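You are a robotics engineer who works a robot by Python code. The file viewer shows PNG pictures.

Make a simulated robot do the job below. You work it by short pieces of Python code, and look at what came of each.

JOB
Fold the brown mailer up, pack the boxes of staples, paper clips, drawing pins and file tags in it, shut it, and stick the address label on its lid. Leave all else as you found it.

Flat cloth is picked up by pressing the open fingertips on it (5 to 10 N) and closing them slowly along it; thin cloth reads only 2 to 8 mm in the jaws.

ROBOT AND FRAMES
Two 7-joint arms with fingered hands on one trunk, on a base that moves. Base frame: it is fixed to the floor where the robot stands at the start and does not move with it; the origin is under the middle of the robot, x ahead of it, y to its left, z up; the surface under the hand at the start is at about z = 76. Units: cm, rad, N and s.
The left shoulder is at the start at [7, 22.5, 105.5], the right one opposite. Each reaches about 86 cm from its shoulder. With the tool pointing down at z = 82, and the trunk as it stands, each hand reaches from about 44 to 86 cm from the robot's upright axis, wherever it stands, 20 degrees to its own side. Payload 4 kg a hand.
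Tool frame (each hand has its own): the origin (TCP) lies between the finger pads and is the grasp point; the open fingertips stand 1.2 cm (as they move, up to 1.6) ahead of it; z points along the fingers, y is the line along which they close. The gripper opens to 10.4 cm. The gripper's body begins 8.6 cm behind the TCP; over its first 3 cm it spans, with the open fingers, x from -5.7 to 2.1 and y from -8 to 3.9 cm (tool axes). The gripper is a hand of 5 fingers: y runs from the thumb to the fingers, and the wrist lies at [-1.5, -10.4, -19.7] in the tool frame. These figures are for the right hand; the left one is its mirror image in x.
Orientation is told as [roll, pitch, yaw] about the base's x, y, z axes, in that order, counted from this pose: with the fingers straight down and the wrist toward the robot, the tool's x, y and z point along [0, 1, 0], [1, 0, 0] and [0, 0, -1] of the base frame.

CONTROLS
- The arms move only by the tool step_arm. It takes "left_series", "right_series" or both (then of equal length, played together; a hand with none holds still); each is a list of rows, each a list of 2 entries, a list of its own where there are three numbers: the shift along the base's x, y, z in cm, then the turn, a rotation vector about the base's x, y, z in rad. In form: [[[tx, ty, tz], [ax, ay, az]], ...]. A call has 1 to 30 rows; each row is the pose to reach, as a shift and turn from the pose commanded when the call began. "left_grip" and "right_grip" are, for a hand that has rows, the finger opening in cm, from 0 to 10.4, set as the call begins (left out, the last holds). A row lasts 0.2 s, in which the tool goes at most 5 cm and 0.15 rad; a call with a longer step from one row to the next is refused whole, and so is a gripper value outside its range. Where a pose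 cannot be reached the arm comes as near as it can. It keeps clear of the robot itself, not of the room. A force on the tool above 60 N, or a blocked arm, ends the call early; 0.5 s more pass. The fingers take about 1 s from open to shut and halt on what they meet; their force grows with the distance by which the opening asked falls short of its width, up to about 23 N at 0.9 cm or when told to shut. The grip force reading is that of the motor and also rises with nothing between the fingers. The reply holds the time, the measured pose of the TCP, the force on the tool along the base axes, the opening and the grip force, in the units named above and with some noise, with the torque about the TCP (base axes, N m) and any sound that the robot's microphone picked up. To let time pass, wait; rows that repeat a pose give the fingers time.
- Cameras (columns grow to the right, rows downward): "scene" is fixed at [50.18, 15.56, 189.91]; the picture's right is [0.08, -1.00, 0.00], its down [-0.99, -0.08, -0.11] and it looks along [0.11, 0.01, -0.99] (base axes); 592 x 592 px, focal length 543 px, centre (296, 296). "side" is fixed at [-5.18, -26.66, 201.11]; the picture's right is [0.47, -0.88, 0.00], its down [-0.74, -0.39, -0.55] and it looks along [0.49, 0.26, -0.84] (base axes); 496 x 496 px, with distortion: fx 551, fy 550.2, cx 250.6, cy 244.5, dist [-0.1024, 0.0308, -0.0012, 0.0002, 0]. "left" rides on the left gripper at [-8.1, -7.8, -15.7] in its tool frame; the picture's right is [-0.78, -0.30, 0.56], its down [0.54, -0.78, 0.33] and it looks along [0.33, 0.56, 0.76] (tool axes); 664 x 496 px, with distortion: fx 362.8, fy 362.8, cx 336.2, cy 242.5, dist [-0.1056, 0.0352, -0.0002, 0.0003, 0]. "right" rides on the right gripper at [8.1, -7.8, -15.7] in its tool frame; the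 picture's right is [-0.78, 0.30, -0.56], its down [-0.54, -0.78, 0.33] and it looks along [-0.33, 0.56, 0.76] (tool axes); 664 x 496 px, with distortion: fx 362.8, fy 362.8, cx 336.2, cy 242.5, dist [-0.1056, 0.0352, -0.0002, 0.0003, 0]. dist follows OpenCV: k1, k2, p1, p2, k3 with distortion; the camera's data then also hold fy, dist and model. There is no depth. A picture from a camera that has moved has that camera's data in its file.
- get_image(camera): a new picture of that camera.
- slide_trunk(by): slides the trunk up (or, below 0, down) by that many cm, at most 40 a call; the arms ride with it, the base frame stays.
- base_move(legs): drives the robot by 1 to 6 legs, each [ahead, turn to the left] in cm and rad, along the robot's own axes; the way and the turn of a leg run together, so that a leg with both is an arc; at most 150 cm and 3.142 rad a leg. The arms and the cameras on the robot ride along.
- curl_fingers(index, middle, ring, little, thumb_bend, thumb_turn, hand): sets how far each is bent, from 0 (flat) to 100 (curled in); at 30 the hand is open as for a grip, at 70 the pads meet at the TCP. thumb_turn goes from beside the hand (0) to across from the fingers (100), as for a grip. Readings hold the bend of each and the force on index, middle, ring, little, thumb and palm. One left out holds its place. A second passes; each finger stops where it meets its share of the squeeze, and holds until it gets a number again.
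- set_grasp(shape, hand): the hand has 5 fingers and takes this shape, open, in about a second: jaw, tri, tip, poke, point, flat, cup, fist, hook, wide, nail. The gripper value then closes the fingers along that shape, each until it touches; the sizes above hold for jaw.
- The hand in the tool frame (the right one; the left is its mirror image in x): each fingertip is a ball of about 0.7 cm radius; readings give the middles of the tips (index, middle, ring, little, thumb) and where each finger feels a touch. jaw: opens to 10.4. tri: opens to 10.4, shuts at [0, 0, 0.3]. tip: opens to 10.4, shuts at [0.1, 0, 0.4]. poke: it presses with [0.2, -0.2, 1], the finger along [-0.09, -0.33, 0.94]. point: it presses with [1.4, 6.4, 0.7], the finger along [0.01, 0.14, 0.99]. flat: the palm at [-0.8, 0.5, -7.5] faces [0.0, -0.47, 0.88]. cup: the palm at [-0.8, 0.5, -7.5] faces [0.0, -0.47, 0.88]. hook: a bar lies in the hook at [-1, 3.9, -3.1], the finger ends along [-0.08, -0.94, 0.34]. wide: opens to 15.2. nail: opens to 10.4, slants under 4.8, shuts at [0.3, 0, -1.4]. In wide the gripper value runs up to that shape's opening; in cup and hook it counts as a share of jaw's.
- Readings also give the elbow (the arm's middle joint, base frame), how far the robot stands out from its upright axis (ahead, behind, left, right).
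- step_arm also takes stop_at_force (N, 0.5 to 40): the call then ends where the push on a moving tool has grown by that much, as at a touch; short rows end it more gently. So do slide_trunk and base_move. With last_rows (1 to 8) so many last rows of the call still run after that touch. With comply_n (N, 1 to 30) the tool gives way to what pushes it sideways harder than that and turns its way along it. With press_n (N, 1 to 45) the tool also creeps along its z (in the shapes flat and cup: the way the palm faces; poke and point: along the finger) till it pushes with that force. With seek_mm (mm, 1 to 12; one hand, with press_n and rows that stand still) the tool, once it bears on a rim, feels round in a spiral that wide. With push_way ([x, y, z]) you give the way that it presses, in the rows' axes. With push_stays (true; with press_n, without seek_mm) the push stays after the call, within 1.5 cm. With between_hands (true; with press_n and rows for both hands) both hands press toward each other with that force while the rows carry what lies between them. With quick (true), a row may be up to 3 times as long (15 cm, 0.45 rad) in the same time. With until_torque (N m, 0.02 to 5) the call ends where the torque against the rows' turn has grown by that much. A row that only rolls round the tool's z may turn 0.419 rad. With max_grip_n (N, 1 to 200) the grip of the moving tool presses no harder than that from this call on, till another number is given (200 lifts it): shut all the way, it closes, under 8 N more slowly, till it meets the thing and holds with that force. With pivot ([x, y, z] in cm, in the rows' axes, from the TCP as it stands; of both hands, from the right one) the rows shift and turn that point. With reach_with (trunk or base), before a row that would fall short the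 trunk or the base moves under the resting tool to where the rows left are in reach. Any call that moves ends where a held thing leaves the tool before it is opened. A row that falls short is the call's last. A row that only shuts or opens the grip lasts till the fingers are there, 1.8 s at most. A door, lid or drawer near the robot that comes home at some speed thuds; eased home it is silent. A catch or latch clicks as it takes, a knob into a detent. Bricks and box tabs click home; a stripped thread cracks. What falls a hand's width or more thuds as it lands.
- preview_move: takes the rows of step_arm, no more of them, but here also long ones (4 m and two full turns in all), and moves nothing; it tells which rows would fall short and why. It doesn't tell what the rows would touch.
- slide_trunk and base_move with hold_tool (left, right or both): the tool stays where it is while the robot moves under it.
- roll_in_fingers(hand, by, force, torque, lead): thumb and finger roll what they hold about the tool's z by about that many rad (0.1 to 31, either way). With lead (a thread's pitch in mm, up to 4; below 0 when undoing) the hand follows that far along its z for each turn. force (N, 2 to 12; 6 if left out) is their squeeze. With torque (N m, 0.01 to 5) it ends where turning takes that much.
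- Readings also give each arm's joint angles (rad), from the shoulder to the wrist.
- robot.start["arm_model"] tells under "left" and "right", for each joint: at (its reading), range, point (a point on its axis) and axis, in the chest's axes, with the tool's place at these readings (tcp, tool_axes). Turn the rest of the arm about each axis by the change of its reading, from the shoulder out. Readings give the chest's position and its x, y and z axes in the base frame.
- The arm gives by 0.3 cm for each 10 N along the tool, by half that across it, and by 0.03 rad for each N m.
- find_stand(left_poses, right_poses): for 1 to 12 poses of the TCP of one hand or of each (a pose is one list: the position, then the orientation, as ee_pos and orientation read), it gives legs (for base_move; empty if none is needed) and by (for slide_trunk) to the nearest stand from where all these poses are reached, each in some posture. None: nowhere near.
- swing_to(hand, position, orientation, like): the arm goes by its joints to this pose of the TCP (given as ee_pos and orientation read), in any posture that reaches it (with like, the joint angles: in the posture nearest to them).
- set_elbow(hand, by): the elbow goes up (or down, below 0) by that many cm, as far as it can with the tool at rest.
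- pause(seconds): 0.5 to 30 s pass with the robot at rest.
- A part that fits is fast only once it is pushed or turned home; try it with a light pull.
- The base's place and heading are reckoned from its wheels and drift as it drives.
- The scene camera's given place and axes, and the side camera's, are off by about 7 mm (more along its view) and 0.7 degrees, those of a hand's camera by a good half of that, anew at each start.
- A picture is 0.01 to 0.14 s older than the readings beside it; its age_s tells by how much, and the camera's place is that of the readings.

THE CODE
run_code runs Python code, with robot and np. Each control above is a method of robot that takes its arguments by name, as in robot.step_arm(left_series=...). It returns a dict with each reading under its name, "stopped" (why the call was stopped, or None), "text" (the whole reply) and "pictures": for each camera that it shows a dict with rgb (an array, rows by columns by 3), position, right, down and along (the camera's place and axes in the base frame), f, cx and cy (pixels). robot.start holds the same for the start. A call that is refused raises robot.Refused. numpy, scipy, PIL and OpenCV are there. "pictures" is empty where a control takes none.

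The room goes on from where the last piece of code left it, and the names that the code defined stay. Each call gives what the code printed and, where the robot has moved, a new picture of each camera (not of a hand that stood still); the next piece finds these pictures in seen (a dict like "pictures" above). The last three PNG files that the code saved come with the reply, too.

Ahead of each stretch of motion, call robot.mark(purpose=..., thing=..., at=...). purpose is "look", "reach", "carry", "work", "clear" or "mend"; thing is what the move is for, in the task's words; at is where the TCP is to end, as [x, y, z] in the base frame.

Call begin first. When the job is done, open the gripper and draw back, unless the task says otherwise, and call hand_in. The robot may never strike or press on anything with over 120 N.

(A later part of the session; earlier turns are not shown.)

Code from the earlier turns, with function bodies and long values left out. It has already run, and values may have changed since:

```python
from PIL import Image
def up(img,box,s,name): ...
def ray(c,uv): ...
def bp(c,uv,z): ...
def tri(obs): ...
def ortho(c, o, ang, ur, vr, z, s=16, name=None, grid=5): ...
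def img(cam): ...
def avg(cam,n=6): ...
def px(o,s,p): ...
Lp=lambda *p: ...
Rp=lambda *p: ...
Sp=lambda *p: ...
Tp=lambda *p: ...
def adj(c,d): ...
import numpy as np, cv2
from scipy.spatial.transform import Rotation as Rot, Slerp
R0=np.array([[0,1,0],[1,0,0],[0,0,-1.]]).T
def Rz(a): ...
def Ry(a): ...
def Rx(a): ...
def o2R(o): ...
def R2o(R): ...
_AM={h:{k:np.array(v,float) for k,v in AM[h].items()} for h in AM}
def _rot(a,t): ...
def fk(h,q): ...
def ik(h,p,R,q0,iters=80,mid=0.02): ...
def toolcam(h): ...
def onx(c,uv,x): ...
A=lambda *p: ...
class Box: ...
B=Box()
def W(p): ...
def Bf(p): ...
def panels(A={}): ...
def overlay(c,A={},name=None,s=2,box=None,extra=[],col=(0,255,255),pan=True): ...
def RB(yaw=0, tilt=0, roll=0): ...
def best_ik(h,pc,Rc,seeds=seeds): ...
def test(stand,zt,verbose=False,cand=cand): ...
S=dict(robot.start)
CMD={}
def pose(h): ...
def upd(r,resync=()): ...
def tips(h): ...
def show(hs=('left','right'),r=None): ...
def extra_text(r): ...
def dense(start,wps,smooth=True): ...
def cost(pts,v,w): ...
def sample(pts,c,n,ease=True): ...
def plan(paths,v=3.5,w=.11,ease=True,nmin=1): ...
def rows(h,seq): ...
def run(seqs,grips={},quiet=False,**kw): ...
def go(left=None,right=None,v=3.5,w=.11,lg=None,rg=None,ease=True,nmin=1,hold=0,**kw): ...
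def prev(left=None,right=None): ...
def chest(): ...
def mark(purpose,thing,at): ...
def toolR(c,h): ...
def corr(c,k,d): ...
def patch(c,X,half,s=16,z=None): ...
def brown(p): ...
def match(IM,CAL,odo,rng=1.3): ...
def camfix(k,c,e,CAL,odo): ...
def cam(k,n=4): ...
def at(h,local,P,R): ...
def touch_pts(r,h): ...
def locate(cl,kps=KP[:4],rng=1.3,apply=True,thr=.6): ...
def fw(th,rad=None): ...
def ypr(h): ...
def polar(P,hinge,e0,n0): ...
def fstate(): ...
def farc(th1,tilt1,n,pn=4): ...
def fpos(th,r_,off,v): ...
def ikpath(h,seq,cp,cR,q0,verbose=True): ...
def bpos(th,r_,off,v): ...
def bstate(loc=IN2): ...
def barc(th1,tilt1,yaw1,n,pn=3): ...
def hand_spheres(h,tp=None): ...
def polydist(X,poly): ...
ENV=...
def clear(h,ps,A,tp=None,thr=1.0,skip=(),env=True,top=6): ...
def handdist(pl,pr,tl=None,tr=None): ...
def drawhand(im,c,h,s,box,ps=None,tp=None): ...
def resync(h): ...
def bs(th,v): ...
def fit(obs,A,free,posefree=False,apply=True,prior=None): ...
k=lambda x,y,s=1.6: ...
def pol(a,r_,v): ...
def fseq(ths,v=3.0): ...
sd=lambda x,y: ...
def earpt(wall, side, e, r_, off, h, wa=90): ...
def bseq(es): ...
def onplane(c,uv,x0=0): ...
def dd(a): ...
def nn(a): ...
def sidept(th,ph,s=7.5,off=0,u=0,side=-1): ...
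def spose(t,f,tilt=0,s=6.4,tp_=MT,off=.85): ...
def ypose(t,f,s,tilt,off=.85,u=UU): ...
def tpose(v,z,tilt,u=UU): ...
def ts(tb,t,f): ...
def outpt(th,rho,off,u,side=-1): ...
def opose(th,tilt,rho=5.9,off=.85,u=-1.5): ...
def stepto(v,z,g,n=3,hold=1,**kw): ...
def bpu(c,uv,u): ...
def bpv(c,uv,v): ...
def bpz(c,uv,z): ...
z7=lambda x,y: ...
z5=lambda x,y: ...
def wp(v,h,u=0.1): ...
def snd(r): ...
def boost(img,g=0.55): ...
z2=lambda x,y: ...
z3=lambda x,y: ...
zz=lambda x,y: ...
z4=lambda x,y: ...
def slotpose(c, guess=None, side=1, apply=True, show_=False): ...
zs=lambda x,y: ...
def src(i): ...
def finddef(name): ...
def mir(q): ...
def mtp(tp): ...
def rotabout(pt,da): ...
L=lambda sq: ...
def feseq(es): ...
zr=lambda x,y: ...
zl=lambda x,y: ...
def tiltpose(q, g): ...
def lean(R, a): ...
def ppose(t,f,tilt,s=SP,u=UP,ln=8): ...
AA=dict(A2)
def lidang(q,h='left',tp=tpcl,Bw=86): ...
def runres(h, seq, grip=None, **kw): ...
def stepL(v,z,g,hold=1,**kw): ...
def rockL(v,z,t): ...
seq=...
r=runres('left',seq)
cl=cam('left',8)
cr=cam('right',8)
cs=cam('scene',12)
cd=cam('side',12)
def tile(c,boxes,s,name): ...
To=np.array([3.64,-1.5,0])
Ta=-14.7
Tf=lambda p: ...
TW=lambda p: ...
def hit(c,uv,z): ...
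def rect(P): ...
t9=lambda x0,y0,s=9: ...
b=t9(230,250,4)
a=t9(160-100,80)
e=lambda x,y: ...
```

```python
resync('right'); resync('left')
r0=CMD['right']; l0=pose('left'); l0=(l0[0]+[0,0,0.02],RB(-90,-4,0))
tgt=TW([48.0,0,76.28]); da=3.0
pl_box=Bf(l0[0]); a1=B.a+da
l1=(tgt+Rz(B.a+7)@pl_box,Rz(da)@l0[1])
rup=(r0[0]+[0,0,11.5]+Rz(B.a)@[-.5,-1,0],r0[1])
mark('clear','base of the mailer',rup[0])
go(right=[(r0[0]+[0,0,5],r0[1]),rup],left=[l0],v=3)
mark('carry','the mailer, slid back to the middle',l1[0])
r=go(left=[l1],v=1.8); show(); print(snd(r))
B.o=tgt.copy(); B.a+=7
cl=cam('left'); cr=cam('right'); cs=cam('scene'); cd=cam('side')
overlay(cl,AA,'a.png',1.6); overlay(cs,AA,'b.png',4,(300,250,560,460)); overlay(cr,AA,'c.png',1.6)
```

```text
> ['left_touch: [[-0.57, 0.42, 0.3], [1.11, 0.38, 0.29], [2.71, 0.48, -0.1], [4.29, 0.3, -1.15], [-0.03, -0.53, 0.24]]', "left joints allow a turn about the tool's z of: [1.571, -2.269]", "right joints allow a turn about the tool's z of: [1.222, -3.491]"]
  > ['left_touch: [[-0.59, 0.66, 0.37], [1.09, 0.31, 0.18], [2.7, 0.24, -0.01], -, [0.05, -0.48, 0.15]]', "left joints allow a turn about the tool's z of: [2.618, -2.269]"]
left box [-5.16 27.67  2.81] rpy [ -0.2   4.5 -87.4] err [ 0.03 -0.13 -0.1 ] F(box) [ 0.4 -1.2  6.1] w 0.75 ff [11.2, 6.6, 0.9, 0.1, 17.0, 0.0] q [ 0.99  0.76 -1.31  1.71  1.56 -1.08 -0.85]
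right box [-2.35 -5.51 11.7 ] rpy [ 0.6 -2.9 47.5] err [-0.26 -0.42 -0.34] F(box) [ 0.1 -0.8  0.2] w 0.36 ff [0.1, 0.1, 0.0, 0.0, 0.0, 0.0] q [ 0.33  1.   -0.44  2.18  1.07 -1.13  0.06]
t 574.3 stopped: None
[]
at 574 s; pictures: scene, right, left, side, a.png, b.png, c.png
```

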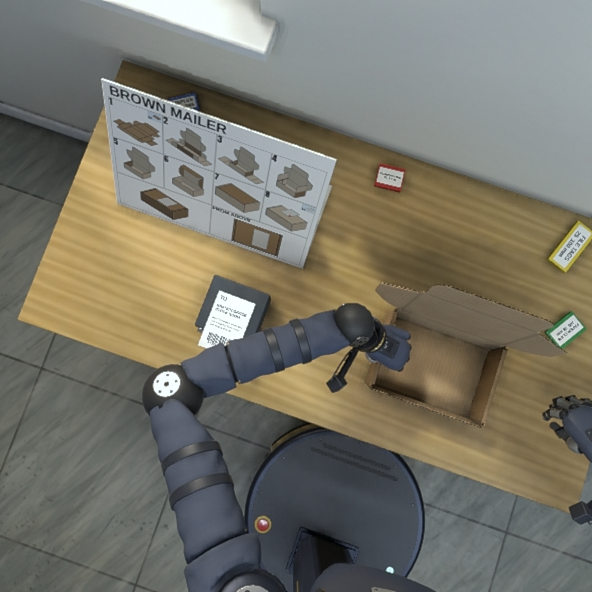

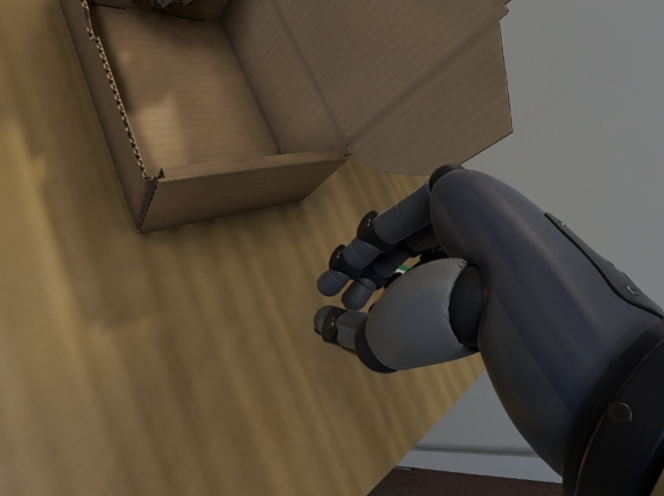

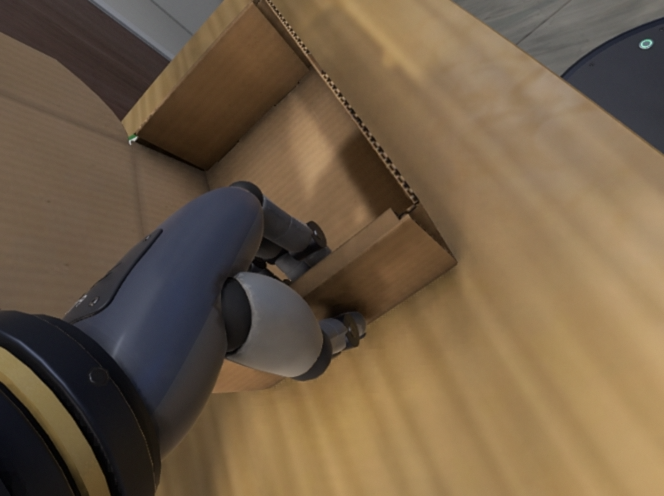

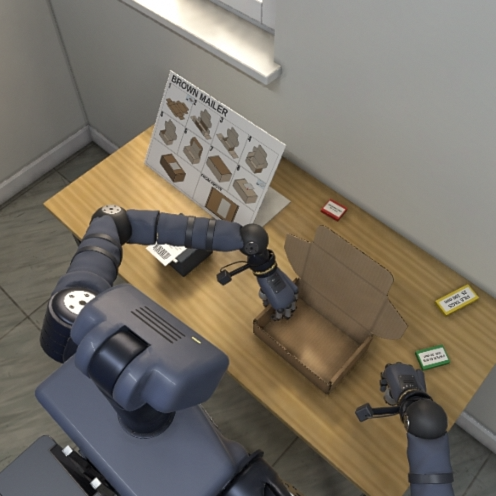

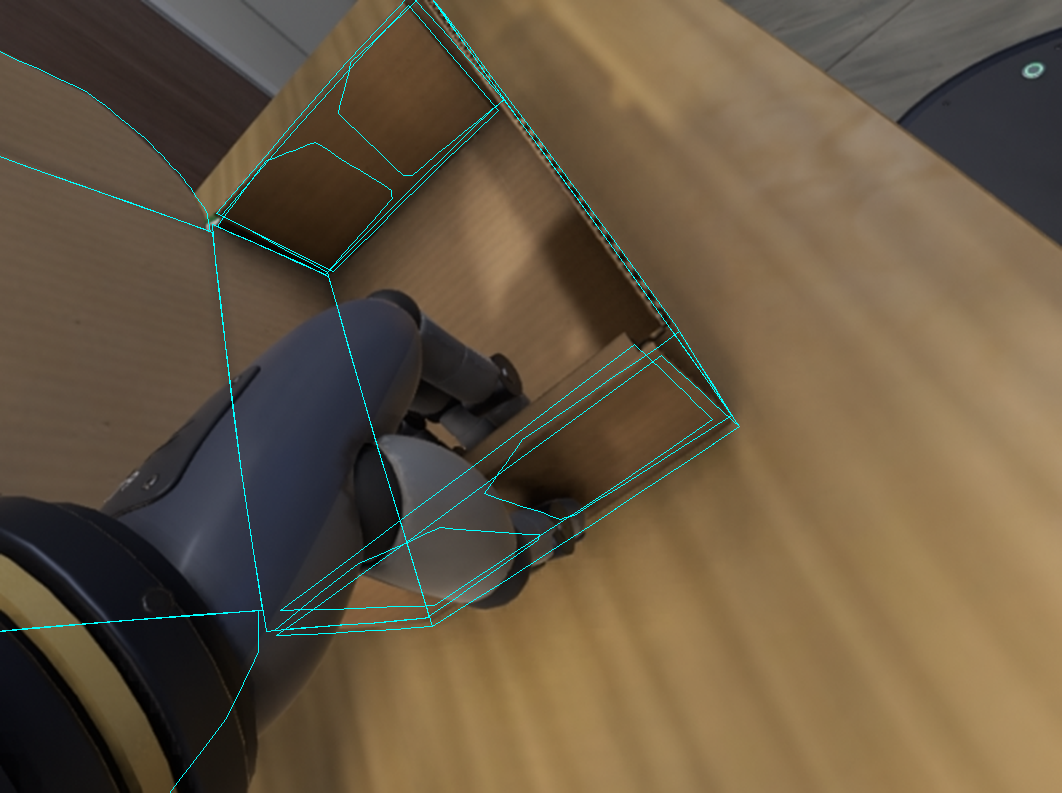

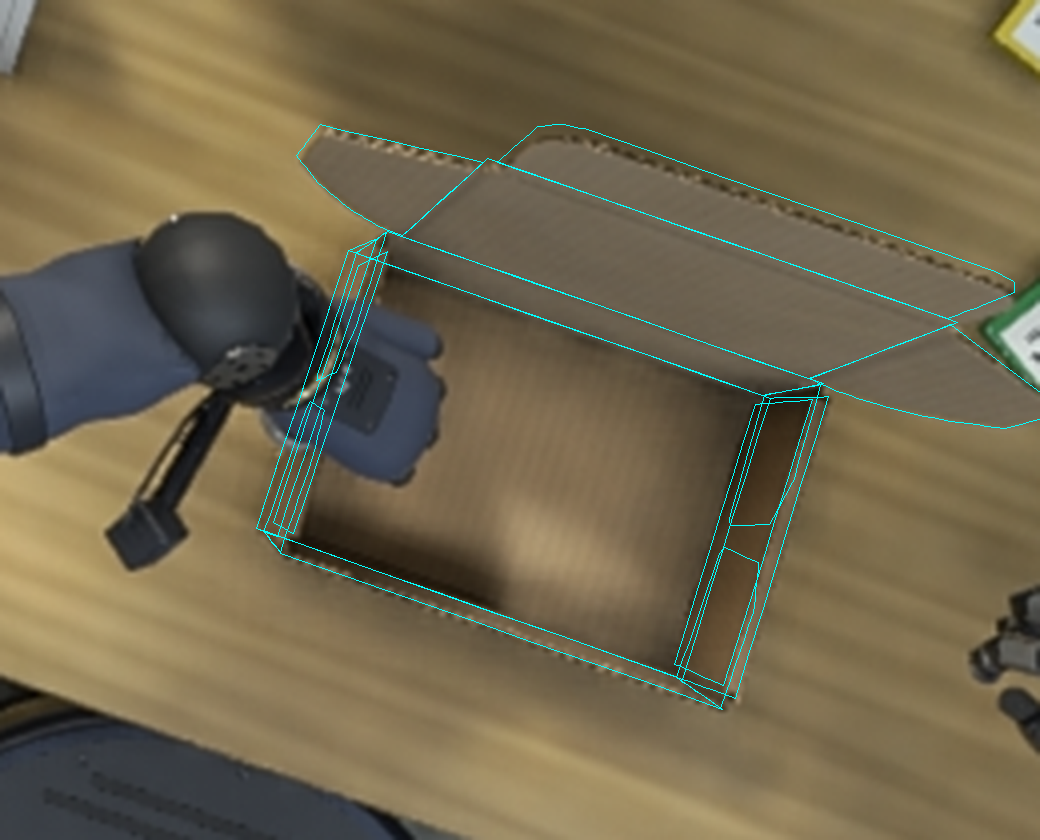

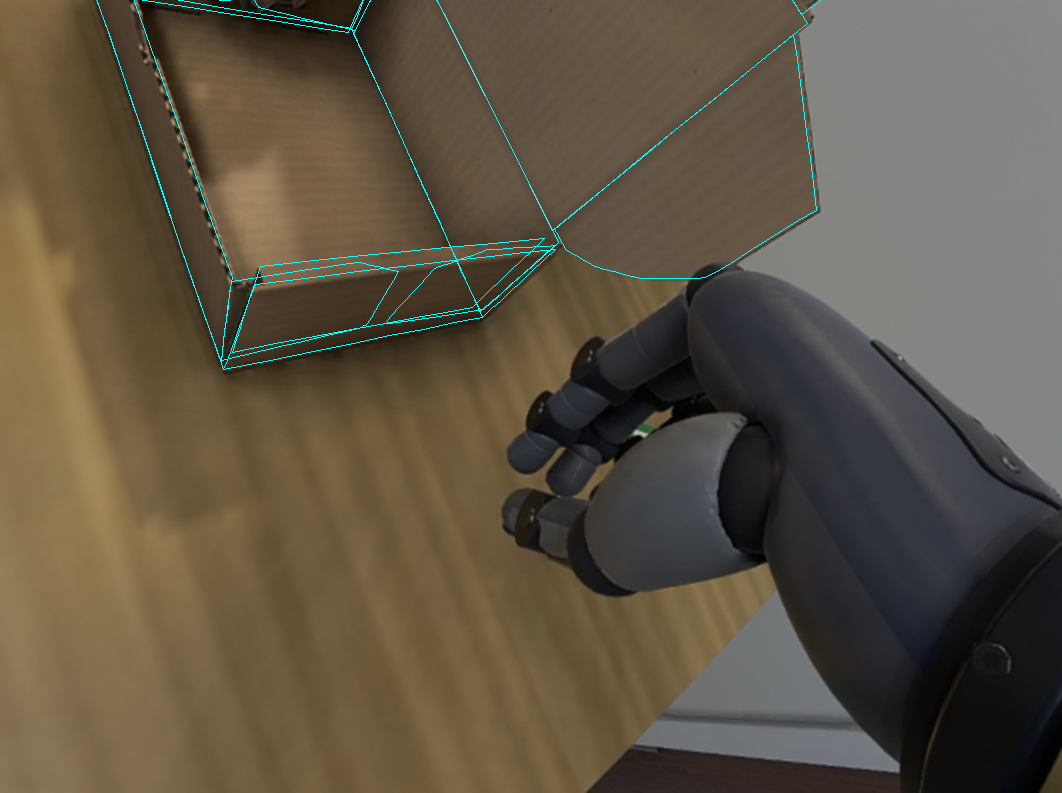

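```python
B.o=W([-0.08,-0.15,0])
resync('left'); pb=Bf(CMD['left'][0]); Rq=RB(-90,0,0)
r=go(left=[(W([pb[0],11.35,3.0]),Rq)],lg=2.6,hold=3); show()
assert sum(S['left_finger forces'][:4])<0.8
loc=np.array([1.1,2.0,.42])
p1=at('left',loc,W([-0.3,11.0,9.5]),Rq); p2=at('left',loc,W([-0.3,11.0,8.7]),Rq)
mark('work','left side wall: press its tabs home',p2[0])
go(left=[(W([pb[0],11.35,8.6]),Rq),(W([pb[0],11.7,10.1]),Rq),(p1[0]+[0,0,.2],Rq),p2],v=2.0); show()
r=run({'left':[CMD['left']]*8},press_n=16); show(); print(snd(r),np.round([Bf(p) for p in tips('left')],2))
cl=cam('left',8); cr=cam('right',8); overlay(cl,AA,'a.png',1.6); up(boost(cr['rgb'],0.6),(60,0,260,100),5,'b.png')
```

```text
> ['left_mean force: [0.11, -0.01, 0.13]', 'right_mean force: [0.01, 0.05, 0.12]', "left joints allow a turn about the tool's z of: [2.618, -2.269]"]
left box [-1.42 11.81  3.02] rpy [ -0.2  -0.4 -89.9] err [0.03 0.46 0.02] F(box) [0.5 0.  0.2] w 2.68 ff [0.0, 0.1, 0.1, 0.0, 0.0, 0.1] q [ 0.94  0.81 -1.27  1.73  1.61 -0.99 -0.86]
right box [ -2.66 -21.96  11.69] rpy [ 0.6 -2.9 40.5] err [-0.27 -0.35 -0.35] F(box) [ 0.3  0.1 -1.2] w 0.36 ff [0.0, 0.1, 0.1, 0.0, 0.0, 0.1] q [ 0.33  1.   -0.44  2.18  1.07 -1.13  0.06]
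t 576.3 stopped: None
  > ["left joints allow a turn about the tool's z of: [2.618, -3.142]"]
left box [-1.56 13.3   9.26] rpy [ -0.3  -0.4 -89.9] err [-0.16  0.3   0.14] F(box) [-0.2  0.3  0.6] w 2.68 ff [0.0, 0.0, 0.0, 0.0, 0.0, 0.0] q [ 1.03  0.89 -1.23  1.82  1.68 -1.08 -0.8 ]
right box [ -2.56 -21.9   11.6 ] rpy [ 0.7 -2.9 40.5] err [-0.17 -0.3  -0.44] F(box) [-0.1  0.4 -0.4] w 0.36 ff [0.0, 0.1, 0.0, 0.0, 0.1, 0.0] q [ 0.33  1.   -0.44  2.18  1.07 -1.13  0.06]
t 577.8 stopped: None
  > ['left_mean force: [-1.8, -0.34, 12.94]', 'left_touch: [[-0.6, 1.81, 1.06], [0.77, 1.51, 1.08], -, -, -]', 'right_mean force: [-0.21, -0.08, 0.02]', "left joints allow a turn about the tool's z of: [2.618, -3.142]", 'heard: click, click']
left box [-1.49 13.01  8.82] rpy [  0.4  -1.3 -90. ] err [0. 0. 0.] F(box) [-2.1 -0.4 18.7] w 2.55 ff [0.7, 17.9, 0.1, 0.0, 0.0, 0.0] q [ 1.01  0.88 -1.22  1.81  1.69 -1.06 -0.83]
right box [ -2.84 -21.82  11.59] rpy [ 0.6 -3.  40.6] err [-0.45 -0.21 -0.45] F(box) [ 0.2 -0.6  0.7] w 0.36 ff [0.1, 0.1, 0.1, 0.0, 0.0, 0.0] q [ 0.33  1.   -0.44  2.18  1.07 -1.13  0.06]
t 579.9 stopped: None
['heard: click, click'] [[-2.05 11.05  8.28]
 [-0.43 11.26  8.54]
 [ 1.26 11.    8.92]
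 [ 2.78 10.8  10.04]
 [-1.49 15.14  8.47]]
at 580 s; pictures: scene, left, side, a.png, b.png
```

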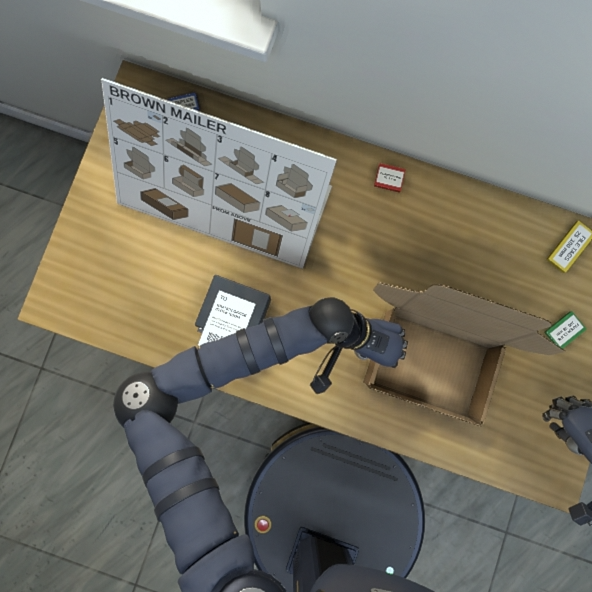

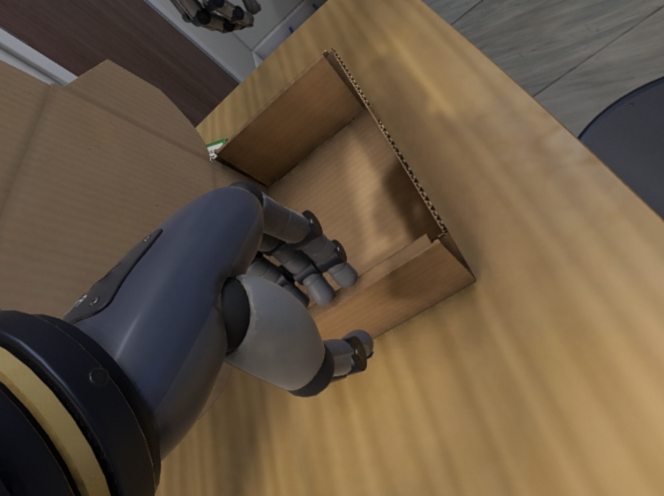

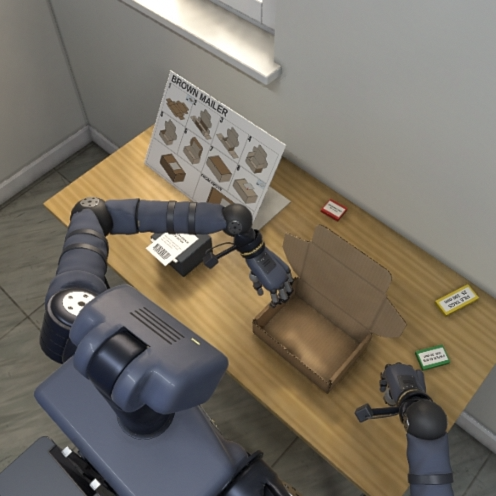

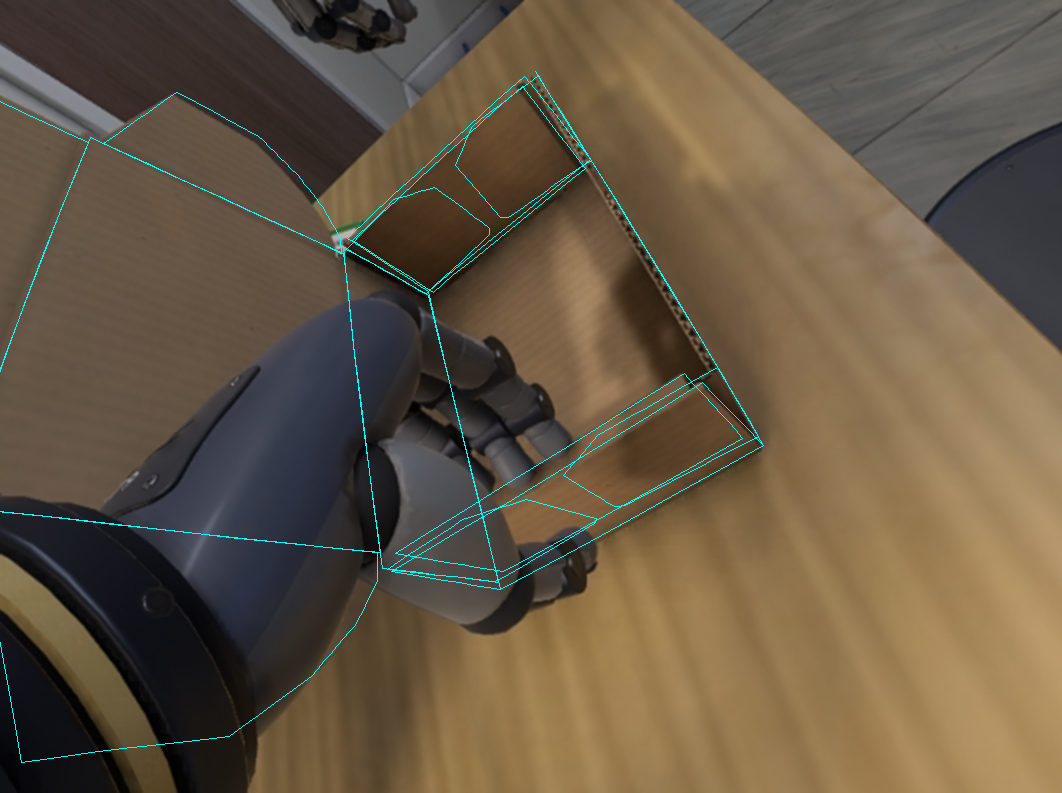

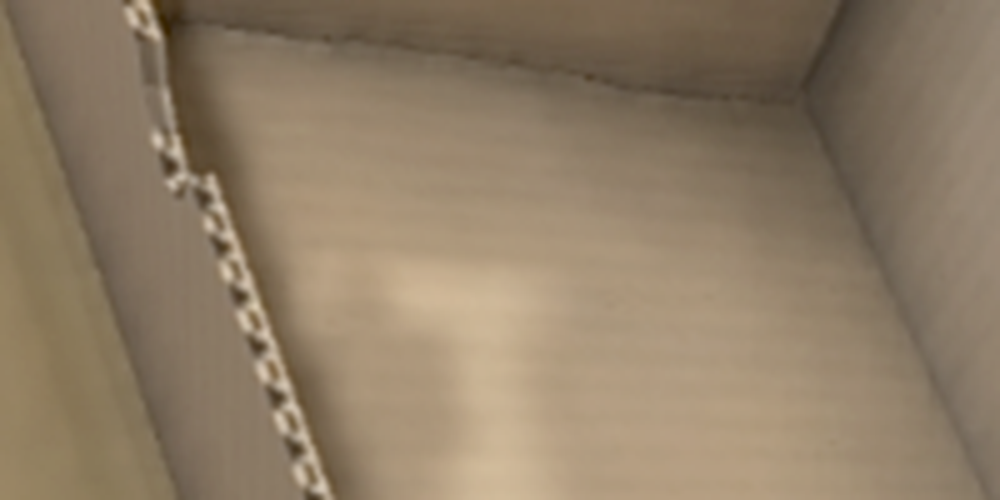

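```python
B.o=W([0.05,0.1,0])
IT={'tags':dict(c=TW([81.9,-20.9,76]),a=Ta+69.6,w=4.65,l=10.6),'clips':dict(c=TW([64.4,-24.5,76]),a=Ta+57,w=4.6,l=7.0),
    'pins':dict(c=TW([83.5,20.3,76]),a=Ta+5,w=4.9,l=5.85),'staples':dict(c=TW([84.1,67.9,76]),a=Ta-58.5,w=6.5,l=4.4)}
ENV['wall']=np.array([TW([90,-60,60]),TW([90,150,60]),TW([90,150,160]),TW([90,-60,160])])
def RW(a,tilt=0,ln=0):   # world heading a of the closing line; ln leans the top of the hand toward its index side
    return Rz(a)@Ry(-tilt)@R0
def Rg(h,a,tilt=0,ln=0):
    R=RW(a,tilt); s=1 if h=='right' else -1
    return Rot.from_rotvec(np.radians(-s*ln)*R[:,1]).as_matrix()@R
Rt=Rg('right',IT['tags']['a'],0,9); print(np.round(Rz(B.a).T@Rt,2))
def tpo(g,h='right'):
    y=.75+g/2; t=np.array([[0.6,y,0.4],[-1.1,y,0.42],[-2.75,y+.1,0],[-4.2,y+.2,-1.3],[0,-y-.1,0.33]]); return t if h=='right' else mtp(t)
def gpose(h,it,R,xo=0.9,zt=1.0):
    s=-1 if h=='right' else 1
    q=at(h,[s*xo,0,0.35],it['c']+[0,0,zt],R); low=(q[0]+tpo(5,h)@R.T)[:,2].min()
    return (q[0]+[0,0,76+zt-low],R)
def armclear(h,seq,A,cp=None,cR=None,q0=None,rad=4.6):
    cp=np.array(S['chest position'],float) if cp is None else cp; cR=np.array(S['chest axes'],float).T if cR is None else cR
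    q=np.array(S[h+'_joint angles'] if q0 is None else q0,float); polys={n:W(v) for n,v in panels(A).items() if n in('lid','fL','fR','tk')}; polys.update(ENV); m=_AM[h]['range']
    for p,R in seq:
        q,ep,er,pts=ik(h,cR.T@(p-cp),cR.T@R,q,iters=80); sh,el,wr=[cR@pts[i]+cp for i in (1,3,5)]
        X=np.vstack([np.linspace(el,wr,12),np.linspace(sh,el,8)]); d={n:polydist(X,v).min()-rad for n,v in polys.items()}; n=min(d,key=d.get); mar=np.minimum(q-m[:,0],m[:,1]-q)
        print(np.round(Bf(p)),'err %.1f'%ep,'mar %.2f j%d'%(mar.min(),mar.argmin()+1),'reach %.1f'%np.linalg.norm(wr-sh),'elb',np.round(Bf(el)),n,round(d[n],1))
    return q
cp=np.array(S['chest position'],float)+Rz(Ta)@[11,0,0]
gt=gpose('right',IT['tags'],Rt); print(Bf(gt[0]))
Rd=lean(RB(90,0,0),9)
wR=[(W([16,-29,14]),Rt),(gt[0]+[0,0,6],Rt),gt,(gt[0]+[0,0,8],Rt),(W([14,-28,13]),Rt),(W([1,-20,13]),lean(RB(82,0,0),9)),(W([-.5,-5,12]),Rd),(W([0.6,-4.3,1.4]),Rd)]
armclear('right',wR,AA,cp); clear('right',dense(wR[0],wR[1:]),AA,tp=tpo(6.4),thr=2.5)
Rp=Rg('left',IT['pins']['a'],4,0); gp=gpose('left',IT['pins'],Rp,1.0); print(Bf(gp[0]))
wL=[(W([7,22,23]),RB(-20,0,0)),(W([22,21.5,22]),Rp),(W([33,20,13]),Rp),(gp[0]+[0,0,5],Rp),gp]
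armclear('left',wL,AA,cp); clear('left',dense(wL[0],wL[1:]),AA,tp=tpo(6.4,'left'),thr=3.5)
```

```text
[[-0.93  0.35  0.15]
 [ 0.34  0.94 -0.05]
 [-0.16 -0.   -0.99]]
[ 33.12131721 -20.39889916   1.20893602]
[ 16. -29.  14.] err 0.0 mar 0.75 j6 reach 44.5 elb [-17. -50.  27.] fR 20.8
[ 33. -20.   7.] err 0.0 mar 0.79 j4 reach 60.2 elb [ -3. -34.  27.] wall 9.5
[ 33. -20.   1.] err 0.0 mar 0.62 j4 reach 61.9 elb [ -3. -32.  25.] wall 9.5
[ 33. -20.   9.] err 0.0 mar 0.80 j6 reach 59.8 elb [ -3. -35.  27.] wall 9.5
[ 14. -28.  13.] err 0.0 mar 0.69 j4 reach 42.4 elb [-19. -51.  28.] fR 19.3
[  1. -20.  13.] err 0.0 mar 0.23 j4 reach 30.3 elb [-23. -53.  30.] fR 16.9
[-0. -5. 12.] err 0.0 mar 0.23 j4 reach 30.4 elb [-12. -43.  22.] tk 10.5
[ 1. -4.  1.] err 0.0 mar 0.44 j4 reach 36.1 elb [-15. -42.  19.] fR 5.7
right [(-0.5, 'ring', 'fR', '@661'), (-0.3, 'ringtip', 'fR', '@667'), (-0.1, 'littletip', 'fR', '@681'), (-0.1, 'middle', 'fR', '@645'), (-0.0, 'little', 'fR', '@682'), (0.1, 'indextip', 'base', '@968'), (0.2, 'thumbtip', 'base', '@968'), (0.3, 'indextip', 'table', '@265'), (0.3, 'middletip', 'base', '@968'), (0.3, 'middletip', 'fR', '@656'), (0.4, 'thumbtip', 'table', '@265'), (0.5, 'middletip', 'table', '@265')]
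[35.52125347 19.4829831   1.28288032]
[ 7. 22. 23.] err 0.0 mar 0.16 j4 reach 28.2 elb [-18.  53.  37.] tk 21.7
[22. 21. 22.] err 0.0 mar 0.59 j6 reach 40.2 elb [-8. 46. 35.] tk 12.9
[33. 20. 13.] err 0.0 mar 0.88 j6 reach 51.9 elb [-3. 40. 32.] board 8.1
[36. 19.  6.] err 0.0 mar 0.90 j2 reach 55.9 elb [-3. 36. 29.] board 5.8
[36. 19.  1.] err 0.0 mar 0.85 j2 reach 57.5 elb [-3. 35. 26.] fL 4.7
left [(0.2, 'thumbtip', 'table', '@417'), (0.4, 'middle', 'wall', '@417'), (0.5, 'index', 'wall', '@417'), (0.7, 'indextip', 'table', '@417'), (0.7, 'middletip', 'table', '@417'), (0.7, 'ring', 'wall', '@365'), (0.9, 'indextip', 'wall', '@417'), (0.9, 'middletip', 'wall', '@366'), (1.1, 'ringtip', 'table', '@417'), (1.1, 'ringtip', 'wall', '@417'), (1.9, 'little', 'wall', '@417'), (1.9, 'littletip', 'wall', '@417')]
at 580 s; pictures: none, as the robot has not moved
```

```python
import inspect
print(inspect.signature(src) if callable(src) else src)
names=[n for n in globals() if not n.startswith('_')]
print(len(names))
import linecache
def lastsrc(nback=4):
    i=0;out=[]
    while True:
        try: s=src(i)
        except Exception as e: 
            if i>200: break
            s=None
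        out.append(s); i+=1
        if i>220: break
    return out
ALL=lastsrc()
print([ (i,len(s)) for i,s in enumerate(ALL) if s][-10:])
```

```text
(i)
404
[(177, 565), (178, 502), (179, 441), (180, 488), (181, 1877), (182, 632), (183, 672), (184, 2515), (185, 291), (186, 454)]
at 580 s; pictures: none, as the robot has not moved
```

```python
import re
def fdef(name):
    out=None
    for s in ALL:
        if not s: continue
        for m in re.finditer(r'^(def '+name+r'\(.*?)(?=^\S|\Z)',s,flags=re.S|re.M): out=m.group(1)
        for m in re.finditer(r'^(.*\b'+name+r'\s*=\s*lambda.*)$',s,flags=re.M): out=m.group(1)
    return out
for n in ['tile','hit','bpu','bpv','bpz','rect','TW','Tf','RW','Rg','lean','mir','L','mtp','runres','panels','overlay','fit','rotabout','clear','handdist','armclear','ikpath','lidang','gpose','tpo','snd','plan','rows','avg','corr']:
    print(fdef(n))
```

```text
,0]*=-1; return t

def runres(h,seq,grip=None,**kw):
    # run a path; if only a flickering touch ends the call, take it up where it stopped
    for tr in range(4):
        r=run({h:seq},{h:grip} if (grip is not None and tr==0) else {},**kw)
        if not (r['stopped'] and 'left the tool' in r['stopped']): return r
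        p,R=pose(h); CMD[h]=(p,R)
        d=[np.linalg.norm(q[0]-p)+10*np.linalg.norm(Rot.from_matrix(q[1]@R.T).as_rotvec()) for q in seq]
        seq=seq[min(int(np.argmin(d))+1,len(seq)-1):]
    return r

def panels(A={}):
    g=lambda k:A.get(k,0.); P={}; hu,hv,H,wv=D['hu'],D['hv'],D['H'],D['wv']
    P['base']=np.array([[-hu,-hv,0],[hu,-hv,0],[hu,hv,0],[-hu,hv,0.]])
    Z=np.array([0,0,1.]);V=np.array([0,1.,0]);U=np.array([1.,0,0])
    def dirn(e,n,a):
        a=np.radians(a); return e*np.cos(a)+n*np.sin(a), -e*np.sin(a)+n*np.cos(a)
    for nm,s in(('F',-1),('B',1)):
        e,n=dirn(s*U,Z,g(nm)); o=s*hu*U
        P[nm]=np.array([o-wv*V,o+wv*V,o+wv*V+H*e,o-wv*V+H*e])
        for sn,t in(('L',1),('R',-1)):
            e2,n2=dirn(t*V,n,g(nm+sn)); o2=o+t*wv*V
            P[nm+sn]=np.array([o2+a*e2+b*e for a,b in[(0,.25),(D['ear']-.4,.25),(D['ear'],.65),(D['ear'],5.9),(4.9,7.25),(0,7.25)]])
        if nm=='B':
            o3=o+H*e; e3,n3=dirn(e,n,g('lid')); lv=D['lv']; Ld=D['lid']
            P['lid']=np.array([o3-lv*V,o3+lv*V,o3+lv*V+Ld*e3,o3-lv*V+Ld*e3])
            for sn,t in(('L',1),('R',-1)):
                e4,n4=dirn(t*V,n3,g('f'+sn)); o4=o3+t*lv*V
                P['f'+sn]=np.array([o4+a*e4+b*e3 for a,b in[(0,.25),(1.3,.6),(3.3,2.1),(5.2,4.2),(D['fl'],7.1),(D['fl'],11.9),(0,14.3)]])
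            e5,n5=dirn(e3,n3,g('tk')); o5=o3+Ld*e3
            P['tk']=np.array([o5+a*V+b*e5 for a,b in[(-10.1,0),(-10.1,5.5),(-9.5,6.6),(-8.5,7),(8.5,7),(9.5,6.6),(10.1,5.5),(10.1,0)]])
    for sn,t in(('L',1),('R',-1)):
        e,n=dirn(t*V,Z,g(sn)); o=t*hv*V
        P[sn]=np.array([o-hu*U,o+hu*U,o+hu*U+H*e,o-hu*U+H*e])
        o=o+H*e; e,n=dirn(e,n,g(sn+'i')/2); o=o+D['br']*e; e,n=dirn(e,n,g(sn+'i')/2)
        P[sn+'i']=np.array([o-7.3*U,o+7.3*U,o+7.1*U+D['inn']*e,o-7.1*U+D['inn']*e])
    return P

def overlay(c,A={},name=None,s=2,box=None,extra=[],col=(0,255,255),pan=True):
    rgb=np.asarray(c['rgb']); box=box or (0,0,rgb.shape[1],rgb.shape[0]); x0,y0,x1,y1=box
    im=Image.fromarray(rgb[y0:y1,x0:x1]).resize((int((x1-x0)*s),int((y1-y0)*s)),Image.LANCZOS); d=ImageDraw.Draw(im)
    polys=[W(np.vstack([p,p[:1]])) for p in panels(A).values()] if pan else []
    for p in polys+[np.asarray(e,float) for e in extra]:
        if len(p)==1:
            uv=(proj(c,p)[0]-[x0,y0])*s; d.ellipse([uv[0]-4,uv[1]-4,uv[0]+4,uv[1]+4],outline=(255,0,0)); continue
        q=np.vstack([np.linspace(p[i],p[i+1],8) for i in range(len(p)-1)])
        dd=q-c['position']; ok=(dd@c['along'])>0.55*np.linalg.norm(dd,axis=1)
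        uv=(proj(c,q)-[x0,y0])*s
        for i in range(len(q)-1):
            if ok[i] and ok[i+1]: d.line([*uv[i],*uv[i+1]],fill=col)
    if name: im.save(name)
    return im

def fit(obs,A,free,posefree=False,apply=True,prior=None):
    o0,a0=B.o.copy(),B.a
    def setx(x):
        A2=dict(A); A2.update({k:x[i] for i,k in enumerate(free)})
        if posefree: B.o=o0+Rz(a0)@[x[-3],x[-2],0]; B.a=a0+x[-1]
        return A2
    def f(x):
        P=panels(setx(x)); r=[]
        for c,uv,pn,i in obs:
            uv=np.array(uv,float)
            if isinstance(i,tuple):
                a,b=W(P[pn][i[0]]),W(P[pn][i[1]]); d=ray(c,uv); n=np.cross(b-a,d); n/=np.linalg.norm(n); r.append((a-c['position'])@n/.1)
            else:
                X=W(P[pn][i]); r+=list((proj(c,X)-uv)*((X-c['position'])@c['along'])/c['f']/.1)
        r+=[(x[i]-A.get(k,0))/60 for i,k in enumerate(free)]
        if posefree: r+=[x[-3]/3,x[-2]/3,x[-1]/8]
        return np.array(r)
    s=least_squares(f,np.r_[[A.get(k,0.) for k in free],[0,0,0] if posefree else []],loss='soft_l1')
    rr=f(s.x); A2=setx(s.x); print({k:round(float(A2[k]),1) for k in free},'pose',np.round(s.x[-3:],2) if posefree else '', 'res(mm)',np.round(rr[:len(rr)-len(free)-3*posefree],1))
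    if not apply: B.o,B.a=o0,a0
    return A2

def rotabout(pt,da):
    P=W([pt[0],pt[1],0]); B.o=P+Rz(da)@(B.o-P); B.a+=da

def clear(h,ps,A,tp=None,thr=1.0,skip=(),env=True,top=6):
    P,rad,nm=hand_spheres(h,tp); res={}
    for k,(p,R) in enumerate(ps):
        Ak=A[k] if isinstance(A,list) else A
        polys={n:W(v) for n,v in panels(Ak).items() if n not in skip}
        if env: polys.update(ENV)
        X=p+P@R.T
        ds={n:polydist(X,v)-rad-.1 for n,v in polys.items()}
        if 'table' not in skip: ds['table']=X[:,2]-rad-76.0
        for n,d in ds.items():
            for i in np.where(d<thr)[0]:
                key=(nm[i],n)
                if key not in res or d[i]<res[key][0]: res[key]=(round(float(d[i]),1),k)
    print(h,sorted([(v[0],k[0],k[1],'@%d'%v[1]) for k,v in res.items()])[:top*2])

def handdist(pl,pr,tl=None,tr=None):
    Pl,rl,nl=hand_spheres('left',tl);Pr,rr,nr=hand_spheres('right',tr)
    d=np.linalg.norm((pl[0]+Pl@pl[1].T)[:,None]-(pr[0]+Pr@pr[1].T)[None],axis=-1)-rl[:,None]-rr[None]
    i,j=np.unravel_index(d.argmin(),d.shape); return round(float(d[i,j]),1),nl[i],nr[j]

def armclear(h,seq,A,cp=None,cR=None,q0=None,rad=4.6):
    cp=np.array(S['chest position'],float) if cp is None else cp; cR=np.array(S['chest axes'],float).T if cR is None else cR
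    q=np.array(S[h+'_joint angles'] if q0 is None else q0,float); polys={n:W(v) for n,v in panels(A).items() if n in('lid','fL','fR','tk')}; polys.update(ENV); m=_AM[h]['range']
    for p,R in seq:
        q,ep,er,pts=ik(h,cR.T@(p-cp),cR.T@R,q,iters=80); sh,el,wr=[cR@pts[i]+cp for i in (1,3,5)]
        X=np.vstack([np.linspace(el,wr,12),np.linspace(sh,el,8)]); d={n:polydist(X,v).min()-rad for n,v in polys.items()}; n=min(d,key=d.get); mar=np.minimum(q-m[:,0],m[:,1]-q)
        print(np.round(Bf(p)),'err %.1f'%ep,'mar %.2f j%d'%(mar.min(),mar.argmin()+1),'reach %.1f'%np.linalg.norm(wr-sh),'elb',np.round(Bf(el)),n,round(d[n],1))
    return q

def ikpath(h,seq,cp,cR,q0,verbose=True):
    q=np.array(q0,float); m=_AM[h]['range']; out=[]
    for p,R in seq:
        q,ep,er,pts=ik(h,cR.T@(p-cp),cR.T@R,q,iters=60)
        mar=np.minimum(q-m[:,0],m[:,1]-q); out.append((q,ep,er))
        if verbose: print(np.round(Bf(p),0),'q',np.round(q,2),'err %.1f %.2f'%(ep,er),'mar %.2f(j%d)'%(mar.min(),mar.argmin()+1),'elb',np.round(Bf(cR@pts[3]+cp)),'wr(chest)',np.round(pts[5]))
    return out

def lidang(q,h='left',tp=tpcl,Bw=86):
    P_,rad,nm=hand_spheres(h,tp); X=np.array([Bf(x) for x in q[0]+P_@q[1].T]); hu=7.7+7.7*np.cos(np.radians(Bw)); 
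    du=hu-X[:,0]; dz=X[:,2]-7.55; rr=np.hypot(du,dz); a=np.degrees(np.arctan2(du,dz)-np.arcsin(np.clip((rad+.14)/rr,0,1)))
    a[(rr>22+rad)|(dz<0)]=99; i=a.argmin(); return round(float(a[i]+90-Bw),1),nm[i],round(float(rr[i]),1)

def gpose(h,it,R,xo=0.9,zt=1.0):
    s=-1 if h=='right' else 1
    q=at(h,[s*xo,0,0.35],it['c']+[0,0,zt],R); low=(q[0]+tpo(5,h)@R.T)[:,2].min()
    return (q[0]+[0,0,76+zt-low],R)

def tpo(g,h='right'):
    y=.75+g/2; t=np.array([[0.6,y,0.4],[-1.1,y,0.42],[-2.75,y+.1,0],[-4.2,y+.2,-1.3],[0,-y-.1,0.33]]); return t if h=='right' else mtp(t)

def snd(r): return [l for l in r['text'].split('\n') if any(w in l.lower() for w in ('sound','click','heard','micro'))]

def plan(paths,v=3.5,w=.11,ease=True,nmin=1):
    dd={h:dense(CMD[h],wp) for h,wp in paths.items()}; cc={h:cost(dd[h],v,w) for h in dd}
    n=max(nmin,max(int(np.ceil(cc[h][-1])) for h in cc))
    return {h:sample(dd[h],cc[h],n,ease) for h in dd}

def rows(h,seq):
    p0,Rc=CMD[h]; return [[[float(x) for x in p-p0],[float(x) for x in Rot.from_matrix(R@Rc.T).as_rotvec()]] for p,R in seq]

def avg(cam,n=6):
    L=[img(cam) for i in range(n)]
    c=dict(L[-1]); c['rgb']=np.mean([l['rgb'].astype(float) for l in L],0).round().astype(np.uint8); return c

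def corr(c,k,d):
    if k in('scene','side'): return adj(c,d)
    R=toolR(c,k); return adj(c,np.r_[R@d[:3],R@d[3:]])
at 580 s; pictures: none, as the robot has not moved
```

```python
cs=cam('scene',8); cd=cam('side',8); cl=cam('left'); cr=cam('right')
overlay(cs,AA,'a.png',1.8,pan=False); overlay(cd,AA,'b.png',2.0,pan=False)
Image.fromarray(np.hstack([cl['rgb'],cr['rgb']])).save('c.png')
show(); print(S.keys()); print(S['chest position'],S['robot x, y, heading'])
for s in ALL:
    if s and ('def hand_spheres' in s): last=s
i=last.index('def hand_spheres'); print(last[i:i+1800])
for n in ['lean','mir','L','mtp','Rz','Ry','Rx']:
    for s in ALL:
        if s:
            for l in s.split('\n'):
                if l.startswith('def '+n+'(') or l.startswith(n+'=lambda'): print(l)
```

```text
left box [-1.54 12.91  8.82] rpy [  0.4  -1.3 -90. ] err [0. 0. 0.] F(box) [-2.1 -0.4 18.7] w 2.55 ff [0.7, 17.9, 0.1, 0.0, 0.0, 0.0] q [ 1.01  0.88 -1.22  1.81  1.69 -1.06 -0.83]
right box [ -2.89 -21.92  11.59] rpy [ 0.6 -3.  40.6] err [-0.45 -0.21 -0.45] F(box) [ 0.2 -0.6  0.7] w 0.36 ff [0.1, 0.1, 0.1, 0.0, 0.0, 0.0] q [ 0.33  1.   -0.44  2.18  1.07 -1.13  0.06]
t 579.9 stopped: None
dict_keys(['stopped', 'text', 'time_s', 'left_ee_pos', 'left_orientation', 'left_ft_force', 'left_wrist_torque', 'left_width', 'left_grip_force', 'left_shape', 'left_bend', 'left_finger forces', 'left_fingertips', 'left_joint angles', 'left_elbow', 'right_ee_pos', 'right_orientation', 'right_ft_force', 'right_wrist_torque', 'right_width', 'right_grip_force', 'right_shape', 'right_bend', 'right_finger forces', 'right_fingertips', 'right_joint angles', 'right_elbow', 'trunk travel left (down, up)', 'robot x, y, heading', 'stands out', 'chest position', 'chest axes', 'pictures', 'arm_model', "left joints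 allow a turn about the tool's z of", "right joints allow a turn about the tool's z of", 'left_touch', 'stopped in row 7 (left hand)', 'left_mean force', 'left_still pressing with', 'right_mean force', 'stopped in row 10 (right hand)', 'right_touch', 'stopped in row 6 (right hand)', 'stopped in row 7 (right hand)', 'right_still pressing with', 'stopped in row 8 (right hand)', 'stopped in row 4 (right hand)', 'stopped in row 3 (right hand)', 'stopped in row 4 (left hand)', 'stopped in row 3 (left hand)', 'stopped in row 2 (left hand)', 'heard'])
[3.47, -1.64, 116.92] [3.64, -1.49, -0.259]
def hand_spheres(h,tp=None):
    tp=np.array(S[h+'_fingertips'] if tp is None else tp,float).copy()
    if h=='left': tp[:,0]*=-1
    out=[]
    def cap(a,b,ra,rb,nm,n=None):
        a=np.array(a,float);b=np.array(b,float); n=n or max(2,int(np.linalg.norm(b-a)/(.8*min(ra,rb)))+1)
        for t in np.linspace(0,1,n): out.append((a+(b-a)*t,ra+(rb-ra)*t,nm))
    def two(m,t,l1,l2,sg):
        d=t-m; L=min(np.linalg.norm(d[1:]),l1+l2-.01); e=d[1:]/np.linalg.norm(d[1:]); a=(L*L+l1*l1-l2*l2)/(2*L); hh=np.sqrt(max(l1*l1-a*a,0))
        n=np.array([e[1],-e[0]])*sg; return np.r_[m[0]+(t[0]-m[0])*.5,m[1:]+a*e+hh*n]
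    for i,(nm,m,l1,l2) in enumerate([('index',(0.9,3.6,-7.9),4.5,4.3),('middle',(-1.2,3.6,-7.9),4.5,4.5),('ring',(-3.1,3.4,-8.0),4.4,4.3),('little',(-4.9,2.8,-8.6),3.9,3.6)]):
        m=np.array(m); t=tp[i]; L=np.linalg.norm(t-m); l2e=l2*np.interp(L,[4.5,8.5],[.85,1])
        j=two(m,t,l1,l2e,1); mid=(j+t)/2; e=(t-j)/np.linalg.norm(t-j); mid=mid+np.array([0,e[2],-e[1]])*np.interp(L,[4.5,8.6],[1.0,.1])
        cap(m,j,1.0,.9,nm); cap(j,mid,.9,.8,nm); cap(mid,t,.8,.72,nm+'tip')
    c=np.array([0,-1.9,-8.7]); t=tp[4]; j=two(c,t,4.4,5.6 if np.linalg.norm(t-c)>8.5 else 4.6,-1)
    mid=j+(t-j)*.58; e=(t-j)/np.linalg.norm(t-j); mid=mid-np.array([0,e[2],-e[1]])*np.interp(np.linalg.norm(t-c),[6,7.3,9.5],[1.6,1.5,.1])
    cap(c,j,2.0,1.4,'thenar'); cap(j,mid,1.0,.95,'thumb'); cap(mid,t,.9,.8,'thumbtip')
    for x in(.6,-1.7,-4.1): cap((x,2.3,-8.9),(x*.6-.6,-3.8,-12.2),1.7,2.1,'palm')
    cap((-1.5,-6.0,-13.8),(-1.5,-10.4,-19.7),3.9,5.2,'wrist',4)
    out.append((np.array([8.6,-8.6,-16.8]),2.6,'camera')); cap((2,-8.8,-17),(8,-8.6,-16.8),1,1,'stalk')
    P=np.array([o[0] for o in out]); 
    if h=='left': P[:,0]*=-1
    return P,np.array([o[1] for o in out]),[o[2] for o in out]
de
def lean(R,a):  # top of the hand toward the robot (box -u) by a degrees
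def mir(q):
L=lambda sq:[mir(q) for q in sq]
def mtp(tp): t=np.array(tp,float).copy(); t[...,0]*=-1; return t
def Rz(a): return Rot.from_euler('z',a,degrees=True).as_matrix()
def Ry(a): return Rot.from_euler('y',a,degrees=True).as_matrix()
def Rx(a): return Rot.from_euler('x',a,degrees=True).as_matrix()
at 580 s; pictures: a.png, b.png, c.png
```

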